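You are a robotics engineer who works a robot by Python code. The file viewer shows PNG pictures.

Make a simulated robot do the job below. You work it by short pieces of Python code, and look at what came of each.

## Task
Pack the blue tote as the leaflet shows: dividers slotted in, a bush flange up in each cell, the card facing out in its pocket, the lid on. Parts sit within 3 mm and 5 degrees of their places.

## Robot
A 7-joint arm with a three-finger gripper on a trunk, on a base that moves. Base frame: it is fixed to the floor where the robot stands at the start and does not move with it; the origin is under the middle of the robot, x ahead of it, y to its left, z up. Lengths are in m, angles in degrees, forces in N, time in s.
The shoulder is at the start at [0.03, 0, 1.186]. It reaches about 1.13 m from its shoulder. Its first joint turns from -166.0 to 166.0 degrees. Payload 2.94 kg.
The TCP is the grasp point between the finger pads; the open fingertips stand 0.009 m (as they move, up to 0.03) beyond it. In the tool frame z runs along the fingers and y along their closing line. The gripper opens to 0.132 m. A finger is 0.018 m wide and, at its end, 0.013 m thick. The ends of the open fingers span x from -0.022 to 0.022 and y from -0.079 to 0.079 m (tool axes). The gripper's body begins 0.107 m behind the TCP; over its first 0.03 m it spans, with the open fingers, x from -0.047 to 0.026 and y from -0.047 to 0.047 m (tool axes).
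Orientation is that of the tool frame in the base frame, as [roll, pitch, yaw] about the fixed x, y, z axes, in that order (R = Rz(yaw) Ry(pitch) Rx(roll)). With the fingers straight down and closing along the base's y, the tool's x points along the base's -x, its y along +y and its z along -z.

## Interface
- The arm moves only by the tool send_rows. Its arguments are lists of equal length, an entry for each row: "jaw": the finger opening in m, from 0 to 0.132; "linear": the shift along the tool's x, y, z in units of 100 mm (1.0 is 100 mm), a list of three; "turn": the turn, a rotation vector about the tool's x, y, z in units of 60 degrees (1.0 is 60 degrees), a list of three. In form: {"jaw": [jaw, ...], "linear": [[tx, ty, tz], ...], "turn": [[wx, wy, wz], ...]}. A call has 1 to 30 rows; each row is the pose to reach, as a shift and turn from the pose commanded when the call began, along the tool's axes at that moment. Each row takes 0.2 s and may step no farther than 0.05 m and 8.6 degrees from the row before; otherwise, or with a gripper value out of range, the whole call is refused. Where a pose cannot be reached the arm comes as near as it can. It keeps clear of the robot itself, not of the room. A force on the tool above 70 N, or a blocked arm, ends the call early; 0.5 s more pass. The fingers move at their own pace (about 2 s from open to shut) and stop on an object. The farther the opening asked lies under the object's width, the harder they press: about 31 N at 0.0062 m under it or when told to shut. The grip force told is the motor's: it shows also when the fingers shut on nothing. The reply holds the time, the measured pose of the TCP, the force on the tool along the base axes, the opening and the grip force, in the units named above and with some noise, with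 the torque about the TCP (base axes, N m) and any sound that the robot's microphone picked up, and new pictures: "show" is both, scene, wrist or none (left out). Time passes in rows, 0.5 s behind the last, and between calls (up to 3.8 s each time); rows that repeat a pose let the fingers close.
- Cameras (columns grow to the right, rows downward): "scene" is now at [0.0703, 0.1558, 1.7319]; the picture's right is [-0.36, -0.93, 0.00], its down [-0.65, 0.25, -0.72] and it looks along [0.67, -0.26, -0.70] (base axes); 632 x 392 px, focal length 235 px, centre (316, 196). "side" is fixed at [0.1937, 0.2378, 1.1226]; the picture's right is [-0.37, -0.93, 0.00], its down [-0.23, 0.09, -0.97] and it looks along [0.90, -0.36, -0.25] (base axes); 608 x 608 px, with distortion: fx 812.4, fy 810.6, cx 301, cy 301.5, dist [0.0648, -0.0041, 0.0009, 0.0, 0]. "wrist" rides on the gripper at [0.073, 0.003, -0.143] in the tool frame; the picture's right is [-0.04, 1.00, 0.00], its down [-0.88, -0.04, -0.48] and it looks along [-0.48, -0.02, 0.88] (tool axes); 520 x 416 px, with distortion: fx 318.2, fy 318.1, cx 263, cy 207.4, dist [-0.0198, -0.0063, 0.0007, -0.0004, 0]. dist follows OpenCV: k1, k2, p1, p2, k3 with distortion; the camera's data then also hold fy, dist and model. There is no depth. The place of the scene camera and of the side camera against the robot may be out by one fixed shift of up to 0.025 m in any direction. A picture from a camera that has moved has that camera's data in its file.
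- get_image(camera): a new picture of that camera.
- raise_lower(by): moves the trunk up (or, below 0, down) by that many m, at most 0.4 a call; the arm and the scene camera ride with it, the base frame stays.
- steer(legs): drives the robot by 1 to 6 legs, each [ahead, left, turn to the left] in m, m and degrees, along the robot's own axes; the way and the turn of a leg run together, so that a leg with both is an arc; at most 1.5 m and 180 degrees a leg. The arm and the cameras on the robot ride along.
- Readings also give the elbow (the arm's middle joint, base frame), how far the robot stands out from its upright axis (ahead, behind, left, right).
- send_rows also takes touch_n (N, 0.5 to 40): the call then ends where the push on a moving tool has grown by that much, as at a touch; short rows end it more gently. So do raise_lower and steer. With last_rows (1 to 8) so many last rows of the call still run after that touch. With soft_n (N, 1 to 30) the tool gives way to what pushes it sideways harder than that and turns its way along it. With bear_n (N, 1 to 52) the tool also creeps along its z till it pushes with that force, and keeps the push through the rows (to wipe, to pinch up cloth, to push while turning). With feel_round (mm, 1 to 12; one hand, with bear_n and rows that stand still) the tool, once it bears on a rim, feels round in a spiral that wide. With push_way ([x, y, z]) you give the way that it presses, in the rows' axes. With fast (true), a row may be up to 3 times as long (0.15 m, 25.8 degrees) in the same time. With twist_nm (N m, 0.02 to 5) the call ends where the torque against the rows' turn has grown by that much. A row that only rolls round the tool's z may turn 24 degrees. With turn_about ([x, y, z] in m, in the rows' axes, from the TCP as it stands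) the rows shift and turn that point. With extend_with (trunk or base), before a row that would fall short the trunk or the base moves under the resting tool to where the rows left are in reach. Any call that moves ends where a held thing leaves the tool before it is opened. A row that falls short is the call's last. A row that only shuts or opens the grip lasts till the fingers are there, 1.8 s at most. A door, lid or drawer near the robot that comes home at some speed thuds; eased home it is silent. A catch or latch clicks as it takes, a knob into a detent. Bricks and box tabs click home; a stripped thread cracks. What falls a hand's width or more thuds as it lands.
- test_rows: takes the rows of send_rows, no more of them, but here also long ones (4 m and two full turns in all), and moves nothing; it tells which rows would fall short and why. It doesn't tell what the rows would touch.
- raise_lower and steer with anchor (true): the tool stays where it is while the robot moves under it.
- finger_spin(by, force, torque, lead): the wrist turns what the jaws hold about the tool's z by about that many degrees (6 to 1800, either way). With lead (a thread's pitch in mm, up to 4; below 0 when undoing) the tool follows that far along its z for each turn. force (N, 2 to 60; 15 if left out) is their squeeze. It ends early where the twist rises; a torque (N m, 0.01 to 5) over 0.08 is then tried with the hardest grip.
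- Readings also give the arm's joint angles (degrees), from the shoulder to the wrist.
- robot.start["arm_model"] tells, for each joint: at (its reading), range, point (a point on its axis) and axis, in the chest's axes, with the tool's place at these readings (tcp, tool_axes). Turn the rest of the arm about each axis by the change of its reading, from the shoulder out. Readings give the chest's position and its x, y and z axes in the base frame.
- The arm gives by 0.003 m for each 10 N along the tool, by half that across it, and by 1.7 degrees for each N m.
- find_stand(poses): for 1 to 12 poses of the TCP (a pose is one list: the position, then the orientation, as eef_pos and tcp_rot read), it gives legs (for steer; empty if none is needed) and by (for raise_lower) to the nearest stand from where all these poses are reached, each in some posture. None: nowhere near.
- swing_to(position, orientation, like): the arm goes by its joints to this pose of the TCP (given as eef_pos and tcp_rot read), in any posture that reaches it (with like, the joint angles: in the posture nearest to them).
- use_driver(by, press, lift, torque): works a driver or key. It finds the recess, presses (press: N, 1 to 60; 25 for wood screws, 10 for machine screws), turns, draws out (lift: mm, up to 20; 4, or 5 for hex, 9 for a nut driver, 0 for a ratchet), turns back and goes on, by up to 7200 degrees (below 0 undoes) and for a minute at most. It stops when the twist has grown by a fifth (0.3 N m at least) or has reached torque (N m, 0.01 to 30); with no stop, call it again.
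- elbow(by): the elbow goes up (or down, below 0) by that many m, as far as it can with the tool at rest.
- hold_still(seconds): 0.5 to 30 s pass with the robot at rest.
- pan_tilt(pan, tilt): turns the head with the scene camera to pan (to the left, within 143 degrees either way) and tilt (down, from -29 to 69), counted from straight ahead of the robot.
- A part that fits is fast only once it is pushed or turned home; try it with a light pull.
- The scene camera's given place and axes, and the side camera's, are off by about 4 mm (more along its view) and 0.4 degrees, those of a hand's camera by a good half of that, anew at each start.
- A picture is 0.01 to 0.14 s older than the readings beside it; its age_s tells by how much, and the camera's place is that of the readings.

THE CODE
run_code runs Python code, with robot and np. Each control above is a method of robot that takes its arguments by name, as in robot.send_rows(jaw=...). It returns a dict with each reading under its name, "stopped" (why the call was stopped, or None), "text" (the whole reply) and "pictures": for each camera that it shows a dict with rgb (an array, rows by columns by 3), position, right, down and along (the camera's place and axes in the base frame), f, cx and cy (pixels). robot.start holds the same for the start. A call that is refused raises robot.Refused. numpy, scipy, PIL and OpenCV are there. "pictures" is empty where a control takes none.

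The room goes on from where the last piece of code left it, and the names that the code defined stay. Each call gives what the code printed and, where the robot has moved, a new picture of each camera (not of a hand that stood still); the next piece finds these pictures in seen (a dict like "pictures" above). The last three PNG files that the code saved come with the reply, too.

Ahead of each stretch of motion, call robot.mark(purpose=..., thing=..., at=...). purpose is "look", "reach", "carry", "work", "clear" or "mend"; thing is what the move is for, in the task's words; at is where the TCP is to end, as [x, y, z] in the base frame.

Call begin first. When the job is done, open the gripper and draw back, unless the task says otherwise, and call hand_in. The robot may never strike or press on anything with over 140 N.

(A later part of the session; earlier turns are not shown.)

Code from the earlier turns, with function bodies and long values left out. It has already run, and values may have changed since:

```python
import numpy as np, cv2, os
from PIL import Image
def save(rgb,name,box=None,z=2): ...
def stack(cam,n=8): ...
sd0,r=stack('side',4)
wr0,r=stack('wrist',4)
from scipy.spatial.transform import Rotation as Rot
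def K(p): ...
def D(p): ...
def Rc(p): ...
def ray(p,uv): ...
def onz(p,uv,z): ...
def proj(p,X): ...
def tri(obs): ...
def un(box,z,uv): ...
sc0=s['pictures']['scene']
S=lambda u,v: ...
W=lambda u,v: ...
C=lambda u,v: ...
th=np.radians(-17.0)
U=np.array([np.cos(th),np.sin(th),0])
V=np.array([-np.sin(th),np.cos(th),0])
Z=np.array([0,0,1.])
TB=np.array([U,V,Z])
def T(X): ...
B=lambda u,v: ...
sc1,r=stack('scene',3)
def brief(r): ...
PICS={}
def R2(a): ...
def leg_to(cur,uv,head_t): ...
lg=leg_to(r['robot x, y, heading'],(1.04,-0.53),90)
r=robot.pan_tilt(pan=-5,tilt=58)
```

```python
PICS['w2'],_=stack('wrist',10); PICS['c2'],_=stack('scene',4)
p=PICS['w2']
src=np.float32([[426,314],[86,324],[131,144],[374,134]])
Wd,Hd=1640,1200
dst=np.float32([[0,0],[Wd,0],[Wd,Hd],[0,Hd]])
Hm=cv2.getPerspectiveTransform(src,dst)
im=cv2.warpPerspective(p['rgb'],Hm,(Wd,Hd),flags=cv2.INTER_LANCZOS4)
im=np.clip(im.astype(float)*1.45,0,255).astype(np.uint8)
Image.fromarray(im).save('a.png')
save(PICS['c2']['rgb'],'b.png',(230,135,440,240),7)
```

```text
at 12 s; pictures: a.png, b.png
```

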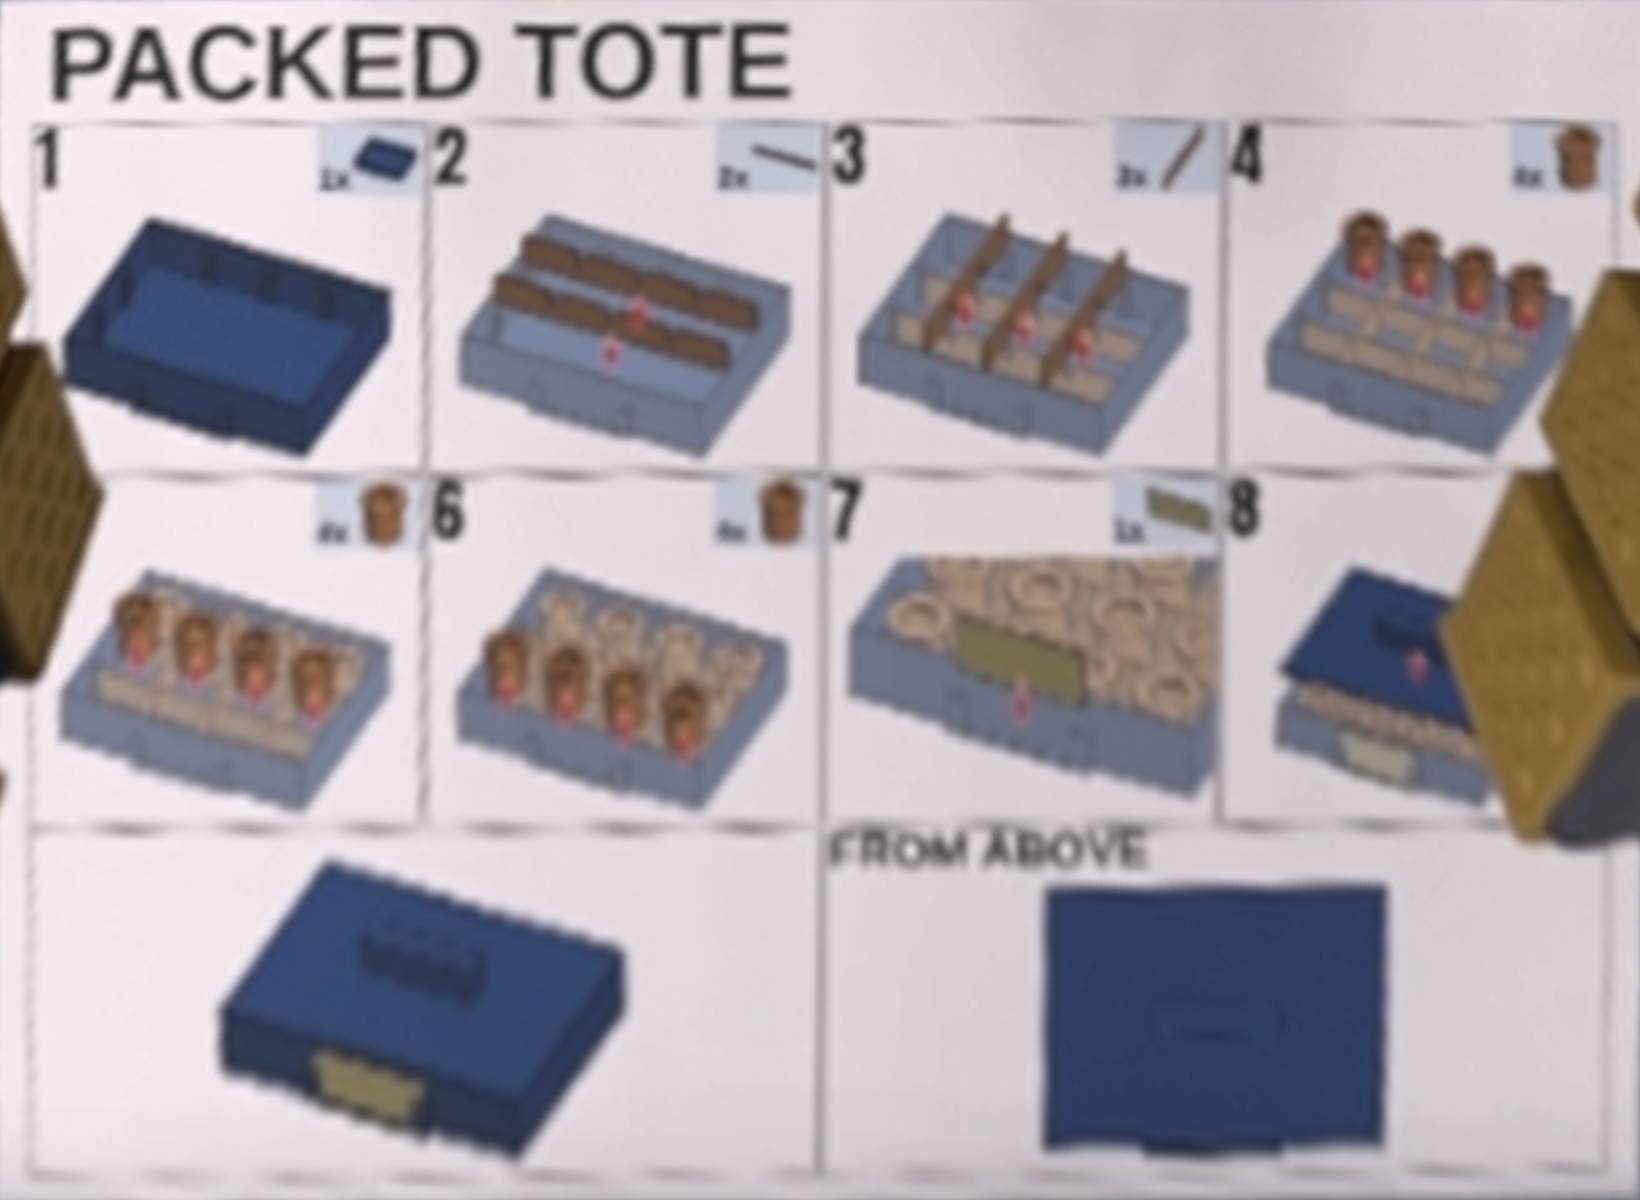

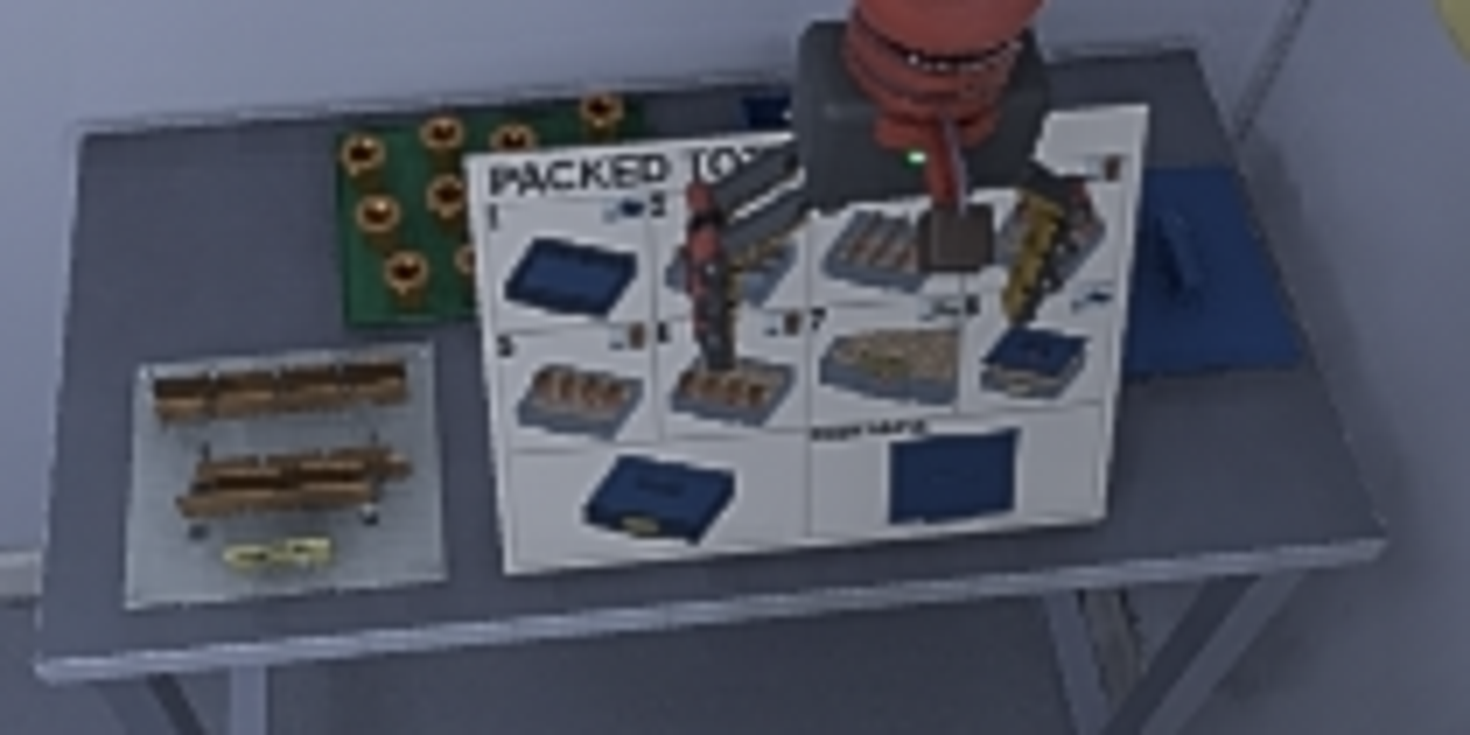

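```python
lg=leg_to(r['robot x, y, heading'],(1.0,-0.33),90); print(lg)
robot.mark(purpose='reach',thing='long divider',at=list(U*0.99+V*(0.16)+Z*1.193))
r=robot.steer(legs=[lg]); print(r['text'])
print(T(list(r['robot x, y, heading'][:2])+[0]))
PICS['w3'],_=stack('wrist',8); PICS['c3'],_=stack('scene',4)
def bright(rgb,g=0.7): return (255*(rgb/255.)**g).astype(np.uint8)
save(bright(PICS['w3']['rgb']),'a.png',None,3)
save(bright(PICS['c3']['rgb']),'b.png',(220,140,460,300),6)
```

```text
[0.20185592810000294, 0.029486971113376156, 0.4000000000000006]
time: 14.6
eef_pos: [0.996, -0.1319, 1.1927]
tcp_rot: [-179.9, -0.3, -106.9]
force: [0.3, -0.2, 0.2]
wrist_torque: [-0.01, 0.03, 0.01]
grip_width: 0.1318
grip_force: 0.0
joint angles: [-1.0, -3.6, 29.9, 106.0, -0.1, 47.7, 1.1]
elbow: [0.9011, -0.4565, 1.7081]
trunk travel left (down, up): [-0.369, 0.171]
robot x, y, heading: [0.8619, -0.6047, 73.1]
stands out: [0.544, 0.302, 0.274, 0.27]
chest position: [0.8617, -0.5978, 1.3039]
chest axes: [[0.2913, 0.9566, -0.004], [-0.9566, 0.2913, -0.0011], [0.0001, 0.0041, 1.0]]
head pan, tilt: [-5.1, 58.0]
[ 1.001  -0.3263  0.    ]
at 15 s; pictures: scene, wrist, side, a.png, b.png
```

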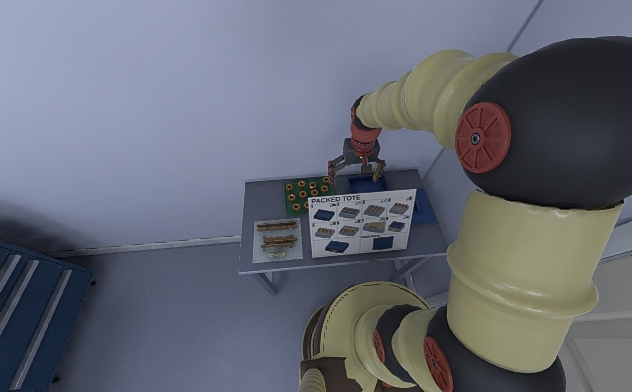

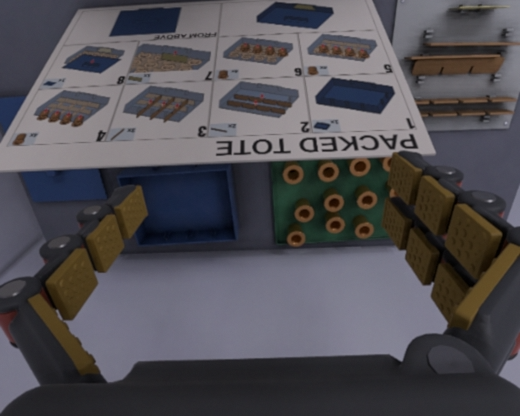

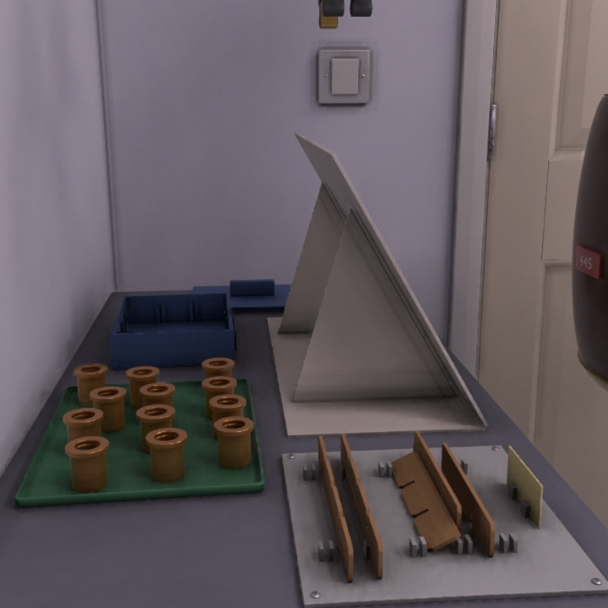

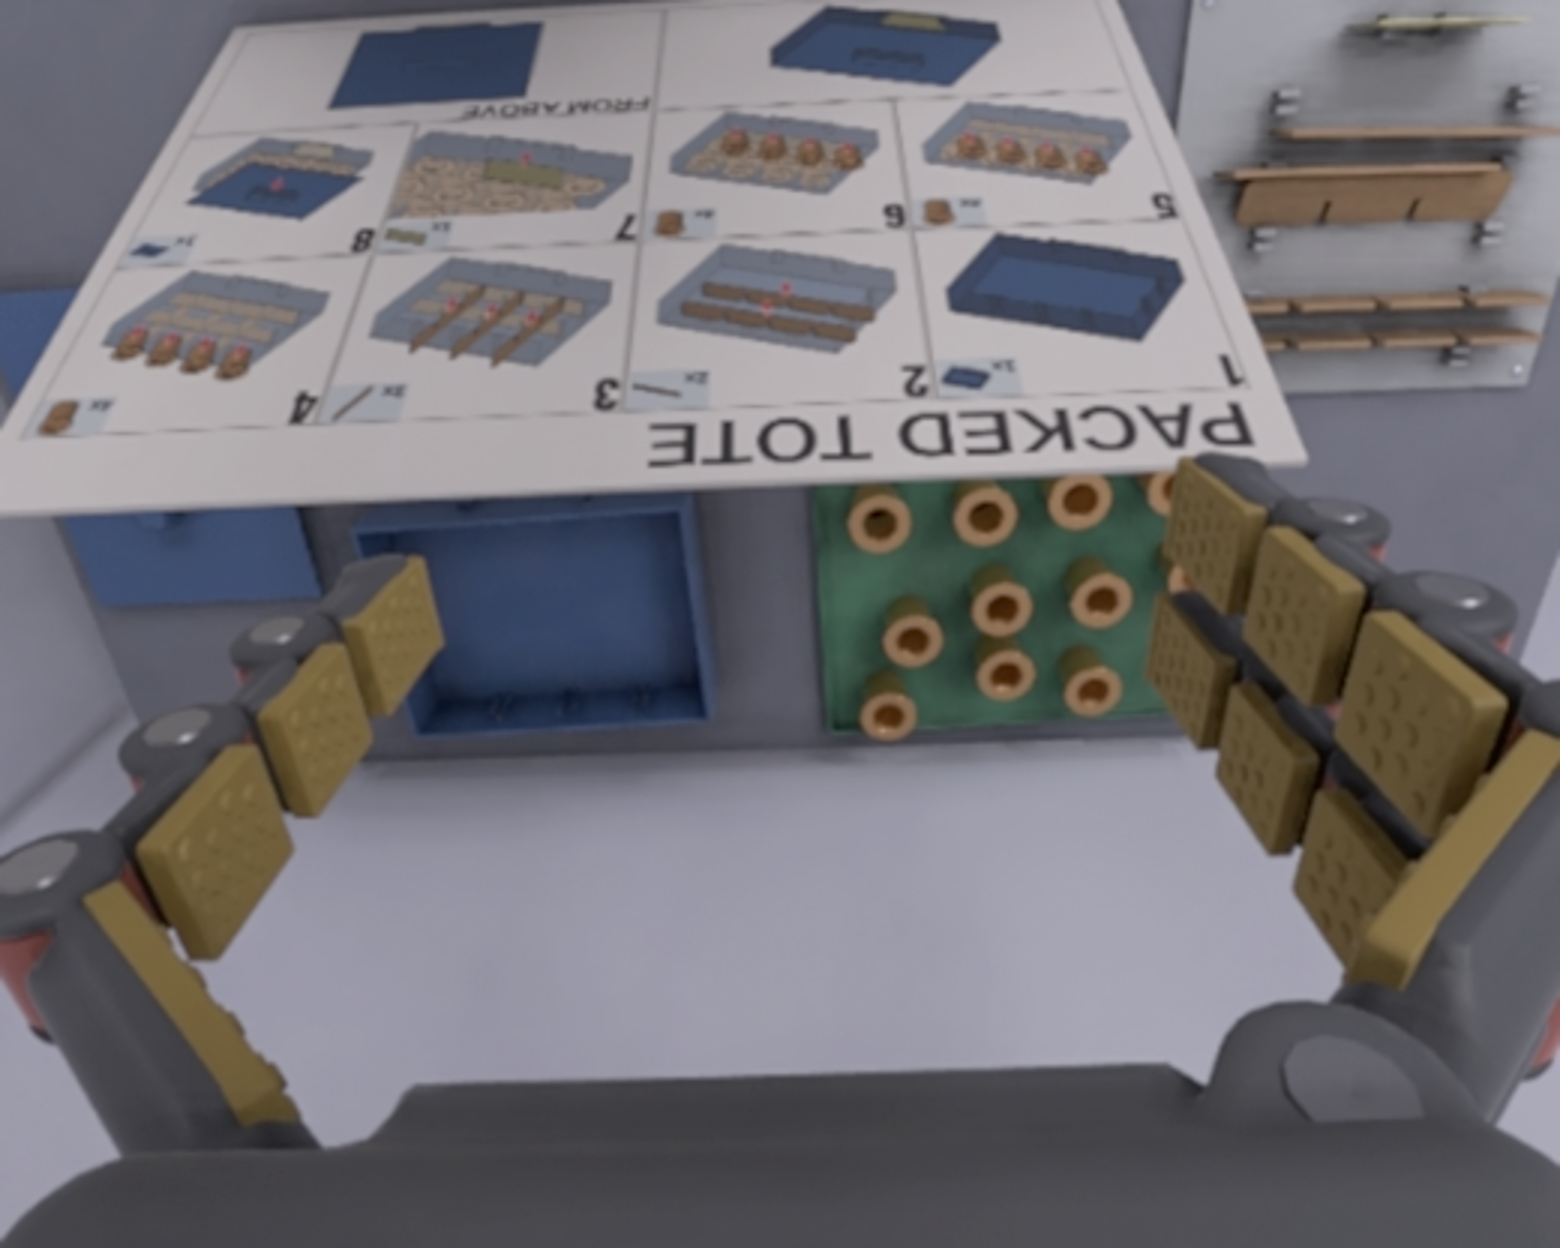

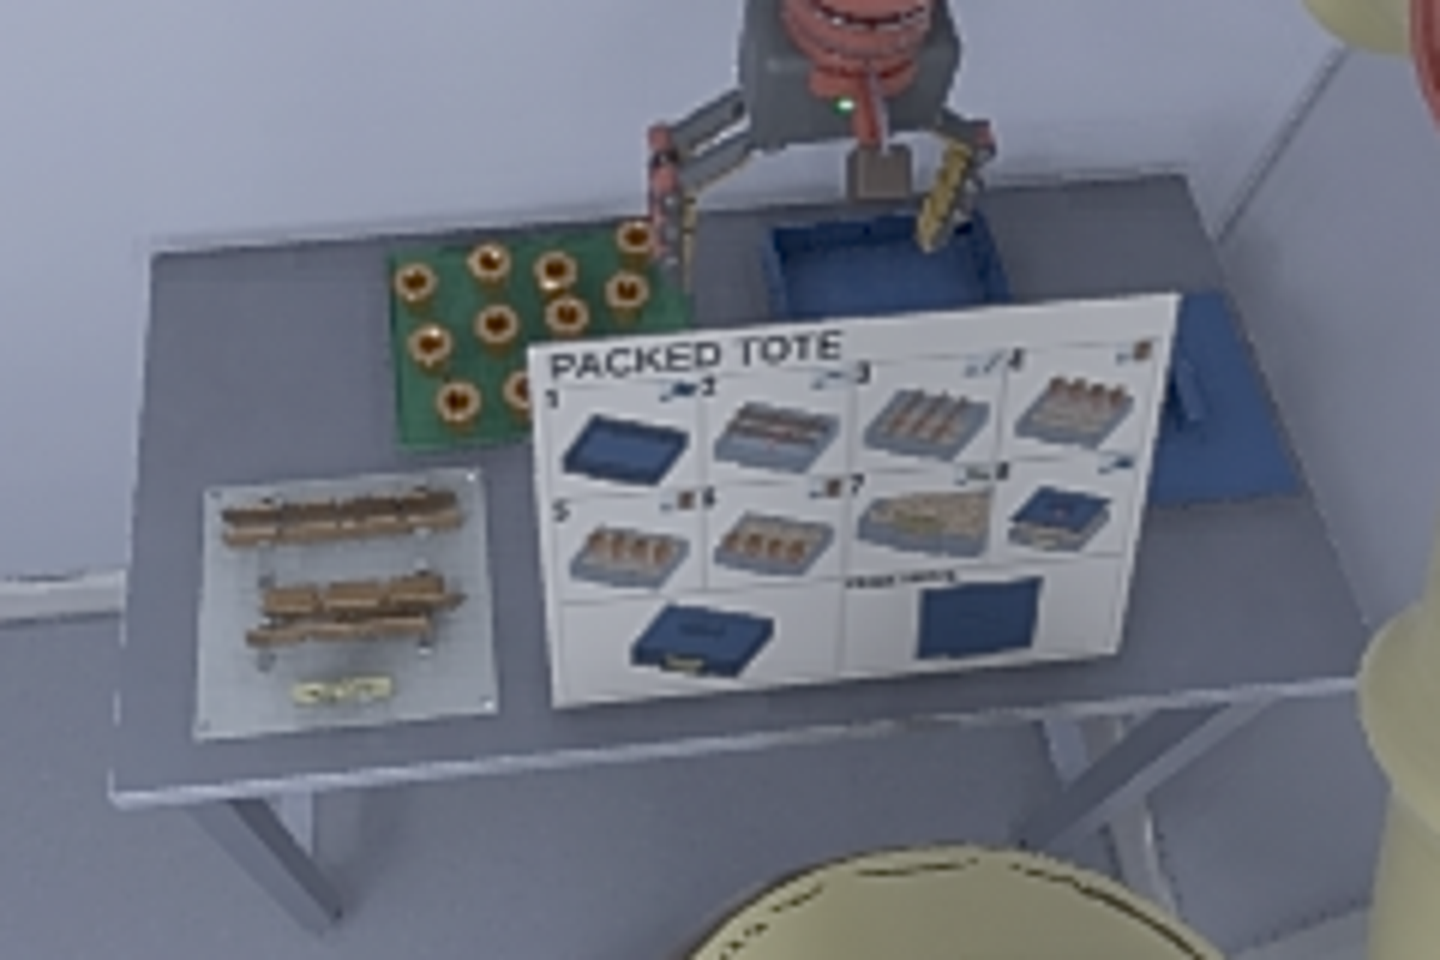

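```python
ps=[robot.get_image(camera='wrist') for i in range(6)]
for q in ps:
    p=q['pictures']['wrist']; print(p['position'],p['right'],p['along'],p['age_s'],q['taken'])
print(np.abs(ps[0]['pictures']['wrist']['rgb'].astype(float)-ps[1]['pictures']['wrist']['rgb']).mean())
print({k:v for k,v in seen['wrist'].items() if k!='rgb'})
print({k:v for k,v in seen['side'].items() if k!='rgb'})
print(r.keys())
print([m for m in dir(robot) if not m.startswith('_')])
```

```text
[ 0.9697 -0.2002  1.3365] [-0.9435  0.3312 -0.004 ] [ 0.1598  0.4446 -0.8813] 0.051 
[ 0.9697 -0.2002  1.3365] [-0.9435  0.3312 -0.004 ] [ 0.1598  0.4446 -0.8813] 0.051 
[ 0.9697 -0.2002  1.3365] [-0.9435  0.3312 -0.004 ] [ 0.1598  0.4446 -0.8813] 0.051 
[ 0.9697 -0.2002  1.3365] [-0.9435  0.3312 -0.004 ] [ 0.1598  0.4446 -0.8813] 0.051 
[ 0.9697 -0.2002  1.3365] [-0.9435  0.3312 -0.004 ] [ 0.1598  0.4446 -0.8813] 0.051 
[ 0.9697 -0.2002  1.3365] [-0.9435  0.3312 -0.004 ] [ 0.1598  0.4446 -0.8813] 0.051 
2.7269061267258383
{'position': array([ 0.9697, -0.2002,  1.3365]), 'right': array([-0.9435,  0.3312, -0.004 ]), 'down': array([0.2901, 0.8322, 0.4725]), 'along': array([ 0.1598,  0.4446, -0.8813]), 'f': 318.2, 'cx': 263.0, 'cy': 207.4, 'fy': 318.1, 'dist': array([-0.0198, -0.0063,  0.0007, -0.0004,  0.    ]), 'model': 'radial', 'age_s': 0.051}
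{'position': array([0.1937, 0.2378, 1.1226]), 'right': array([-0.3749, -0.9271,  0.    ]), 'down': array([-0.2314,  0.0936, -0.9684]), 'along': array([ 0.8977, -0.363 , -0.2496]), 'f': 812.4, 'cx': 301.0, 'cy': 301.5, 'fy': 810.6, 'dist': array([ 0.0648, -0.0041,  0.0009,  0.    ,  0.    ]), 'model': 'radial', 'age_s': 0.065}
dict_keys(['stopped', 'text', 'time', 'eef_pos', 'tcp_rot', 'force', 'wrist_torque', 'grip_width', 'grip_force', 'joint angles', 'elbow', 'trunk travel left (down, up)', 'robot x, y, heading', 'stands out', 'chest position', 'chest axes', 'head pan, tilt', 'pictures'])
['Refused', 'start']
at 15 s; pictures: none, as the robot has not moved
```

```python
from scipy.spatial.transform import Slerp
from scipy.interpolate import PchipInterpolator
LAST=r
def poseT(r):
    return TB@np.array(r['eef_pos']), TB@Rot.from_euler('xyz',r['tcp_rot'],degrees=True).as_matrix()
def Rd(psi,ru=0,rv=0):
    a=np.radians(psi); R=np.array([[np.cos(a),np.sin(a),0],[np.sin(a),-np.cos(a),0],[0,0,-1.]]).T
    return Rot.from_rotvec(np.radians([ru,rv,0])).as_matrix()@R
def angs(R):
    psi=np.degrees(np.arctan2(R[1,0],R[0,0])); 
    if psi>90: psi-=360
    e=Rot.from_matrix(R@Rd(psi).T).as_rotvec(degrees=True); return np.array([psi+e[2],e[0],e[1]])
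def Bs(p): return [float(x) for x in TB.T@np.array(p,float)]
def brief(r):
    p,R=poseT(r)
    print('t',r['time'],'stop',r['stopped'],'P',p,'ang',np.round(angs(R),2),'F',np.round(TB@np.array(r['force']),1),'M',np.round(TB@np.array(r['wrist_torque']),2),'w',r['grip_width'],'gf',r['grip_force'],'q',r['joint angles'])
    extra=[l for l in r['text'].split('\n') if l.split(':')[0] not in ('time','eef_pos','tcp_rot','force','wrist_torque','grip_width','grip_force','joint angles','elbow','trunk travel left (down, up)','robot x, y, heading','stands out','chest position','chest axes','head pan, tilt')]
    if extra: print('   ',extra)
CMD=list(poseT(r)); JAW=0.132; LOG=[]
def plan(wps,vmax=0.04,wmax=7.5,rad=0.04,acc=0.012,start=None,jaw0=None):
    # wps: list of (pos,R or None,jaw or None); rounded polyline, eased in and out
    p0,R0=start or CMD; P=[np.array(p0)];Rs=[R0];J=[JAW if jaw0 is None else jaw0]
    for w in wps:
        P.append(np.array(w[0],float)); Rs.append(Rs[-1] if len(w)<2 or w[1] is None else w[1]); J.append(J[-1] if len(w)<3 or w[2] is None else w[2])
    P=np.array(P); n=len(P)
    L=[max(np.linalg.norm(P[i+1]-P[i]),np.degrees(Rot.from_matrix(Rs[i].T@Rs[i+1]).magnitude())/wmax*vmax,1e-5) for i in range(n-1)]
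    sk=np.r_[0,np.cumsum(L)]; S_=sk[-1]
    def lin(sv): return np.array([np.interp(sv,sk,P[:,k]) for k in range(3)])
    def pos(sv):
        for i in range(1,n-1):
            rr=min(rad,L[i-1]/2,L[i]/2)
            if abs(sv-sk[i])<rr:
                t=(sv-sk[i]+rr)/(2*rr); return (1-t)**2*lin(sk[i]-rr)+2*t*(1-t)*P[i]+t*t*lin(sk[i]+rr)
        return lin(sv)
    sl=Slerp(sk,Rot.from_matrix(np.array(Rs)))
    for N in range(1,200):
        v=np.minimum(vmax,acc*np.minimum(np.arange(1,N+1),np.arange(N,0,-1)))
        if v.sum()>=S_: break
    ss=np.minimum(np.cumsum(v)*S_/v.sum(),S_)
    return [(pos(x),sl(x).as_matrix(),float(np.interp(x,sk,J))) for x in ss]
def rows_of(path,base=None):
    p0,R0=base or CMD
    return dict(jaw=[float(np.clip(j,0,0.132)) for _,_,j in path],linear=[[float(x) for x in R0.T@(p-p0)/0.1] for p,_,_ in path],turn=[[float(x) for x in Rot.from_matrix(R0.T@R).as_rotvec(degrees=True)/60] for _,R,_ in path])
def run(path,quiet=False,**kw):
    global CMD,JAW,LAST
    while path:
        k=len(path) if len(path)<=30 else (len(path)+1)//2 if len(path)<=60 else 30
        part,path=path[:k],path[k:]
        r=robot.send_rows(**rows_of(part),**kw); LAST=r
        JAW=part[-1][2]
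        if r['stopped']: CMD=list(poseT(r)); path=[]
        else: CMD=[part[-1][0].copy(),part[-1][1].copy()]
        LOG.append((r,[CMD[0].copy(),CMD[1].copy()]))
    if not quiet:
        brief(r); p,R=poseT(r); print('   meas-cmd mm',np.round((p-CMD[0])*1e3,1),'deg',np.round(Rot.from_matrix(R@CMD[1].T).as_rotvec(degrees=True),2))
    return r
def go(wps,vmax=0.04,rad=0.04,acc=0.012,hold=0,wmax=7.5,**kw):
    path=plan(wps,vmax=vmax,rad=rad,acc=acc,wmax=wmax); path+= [path[-1]]*hold
    return run(path,**kw)
def mark(purpose,thing,at): robot.mark(purpose=purpose,thing=thing,at=Bs(at))
def camT(p):
    q=dict(p)
    for k in('position','right','down','along'): q[k]=TB@np.array(p[k],float)
    return q
def snap(name,cam='wrist',n=6):
    q,_=stack(cam,n); q=camT(q); q['tool']=poseT(LAST); q['cmd']=[CMD[0].copy(),CMD[1].copy()]; q['w']=LAST['grip_width']; PT[name]=q; return q
PT={k:camT(v) for k,v in PICS.items()}
print(CMD[0],angs(CMD[1]))
wps=[((0.74,0.19,1.17),Rd(-155)),((0.665,0.195,0.98),Rd(-180))]
path=plan(wps,rad=0.08); print(len(path))
print(robot.test_rows(**rows_of(path))['text'])
mark('reach','long divider',(0.685,0.208,0.85))
run(path)
snap('w4'); snap('s4','side')
save(bright(PT['w4']['rgb']),'a.png',None,3)
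```

```text
[0.991  0.1651 1.1927] [-89.8997  -0.2998  -0.1005]
17
every row is in reach
t 19.1 stop None P [0.664  0.1942 0.9817] ang [-180.     0.1   -0.1] F [ 0.  -0.4  0.7] M [-0.01 -0.01  0.01] w 0.1318 gf 0.1 q [-34.3, 27.3, 34.6, 83.8, -0.2, 33.9, 124.6]
    ["joints allow a turn about the tool's z of: [40.0, -290.0]"]
   meas-cmd mm [-1.  -0.8  1.7] deg [ 0.1 -0.1  0. ]
at 19 s; pictures: scene, wrist, side, a.png
```

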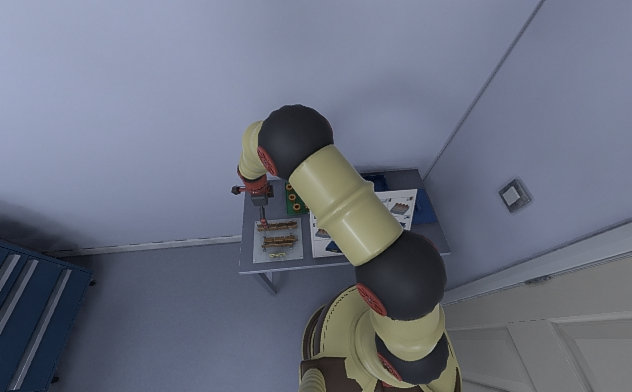

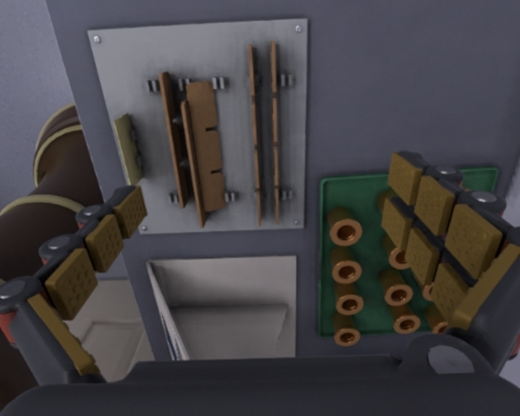

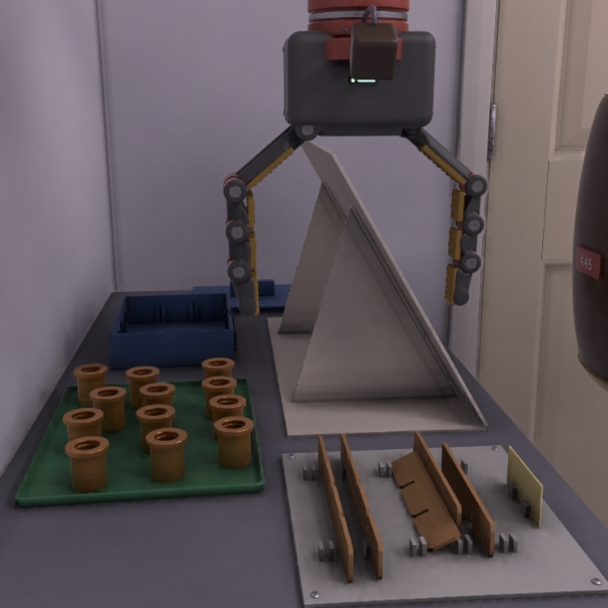

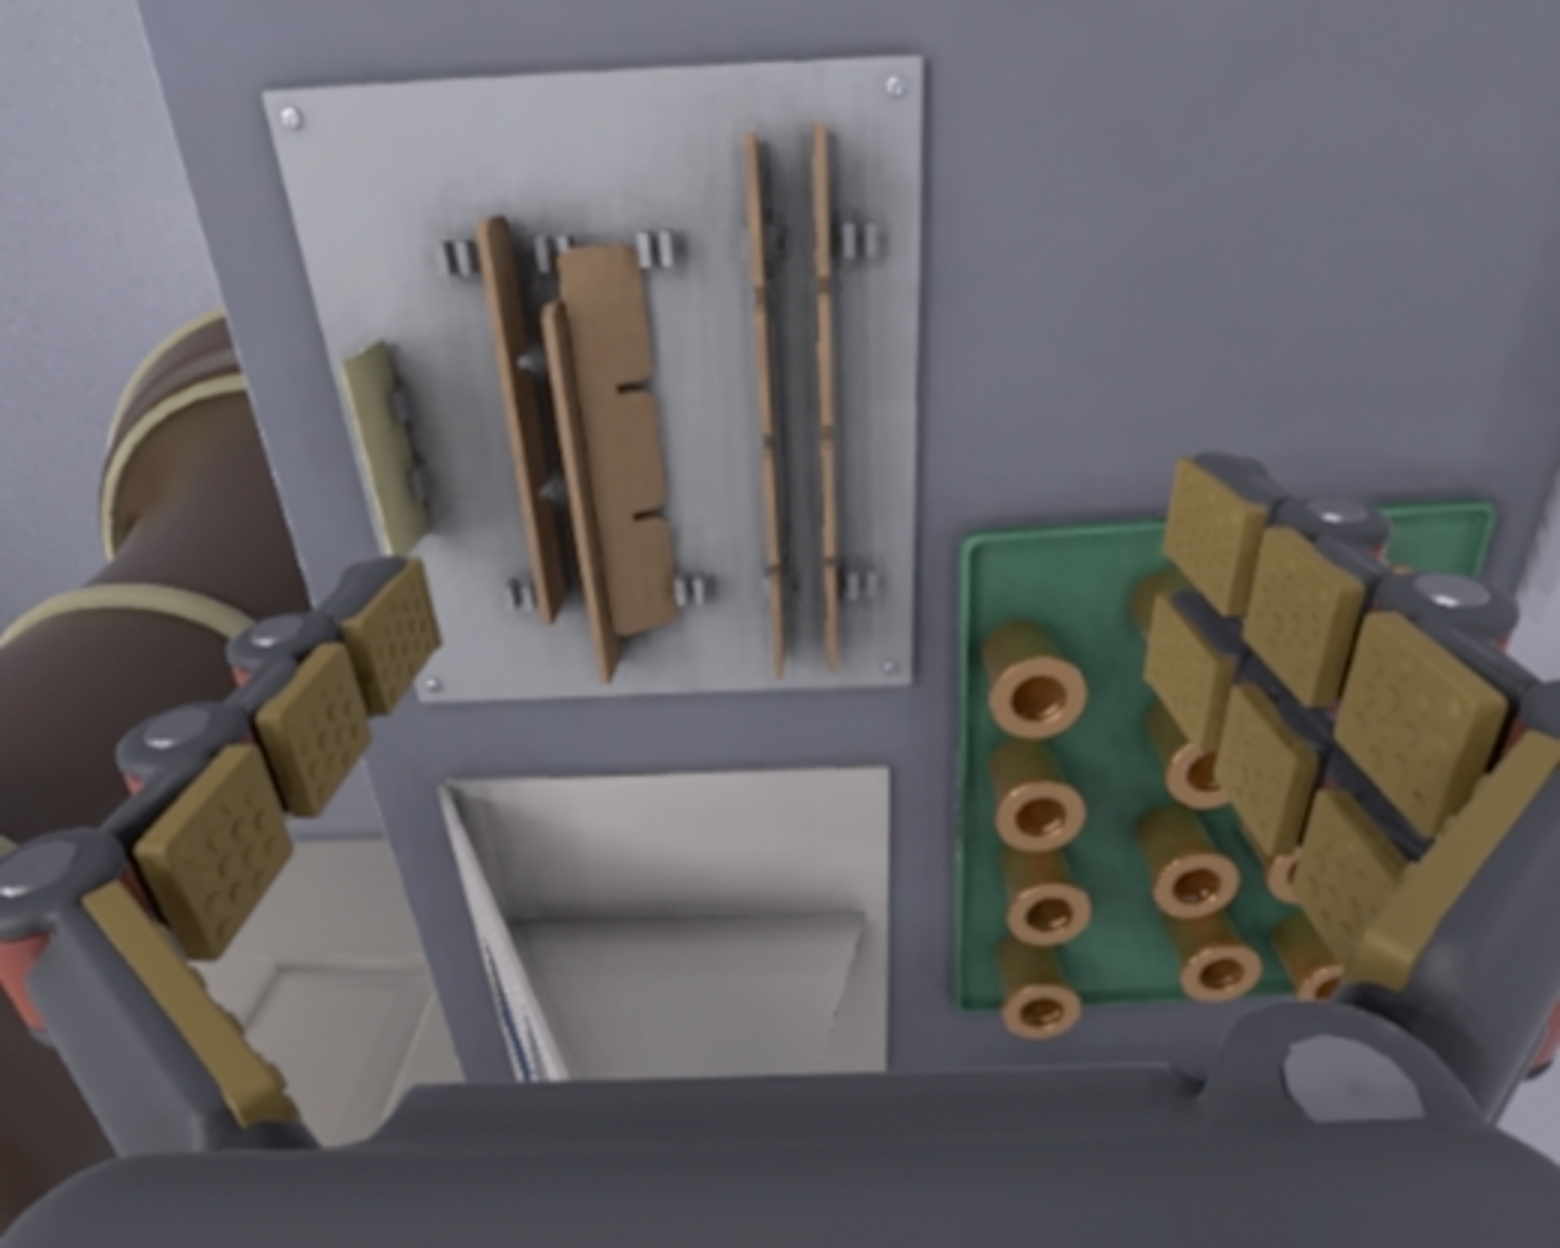

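```python
from PIL import ImageDraw
def view(p,name,box=None,z=4,g=0.7,pts=None,segs=None,tick=10,gain=1.0):
    rgb=p['rgb'] if isinstance(p,dict) else p
    a=np.clip(255*(np.clip(rgb*gain,0,255)/255.)**g,0,255).astype(np.uint8)
    if box is None: box=(0,0,a.shape[1],a.shape[0])
    im=Image.fromarray(a).crop(box); im=im.resize((int(im.width*z),int(im.height*z)),Image.BICUBIC); d=ImageDraw.Draw(im)
    f=lambda u,v:((u-box[0]+.5)*z-.5,(v-box[1]+.5)*z-.5)
    if tick:
        for u in range(-(-box[0]//tick)*tick,box[2],tick): x,_=f(u,0); d.line([x,0,x,6],fill='yellow'); d.text((x+2,6),str(u),fill='yellow')
        for v in range(-(-box[1]//tick)*tick,box[3],tick): _,y=f(0,v); d.line([0,y,6,y],fill='yellow'); d.text((8,y-5),str(v),fill='yellow')
    if pts is not None:
        for q in pts:
            x,y=f(*(proj(p,q)[0] if len(q)==3 else q)); d.line([x-4,y,x+4,y],fill='red'); d.line([x,y-4,x,y+4],fill='red')
    if segs is not None:
        for a_,b_ in segs:
            q=proj(p,np.linspace(a_,b_,8)); d.line([c for uv in q for c in f(*uv)],fill=(0,255,0))
    if name: im.save(name)
    return im
view(PT['s4'],'a.png',(210,0,500,330),4.5)
view(PT['w4'],'b.png',(80,10,320,245),6)
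view(PT['s4'],'c.png',(10,270,290,510),5.5)
```

```text
at 19 s; pictures: a.png, b.png, c.png
```

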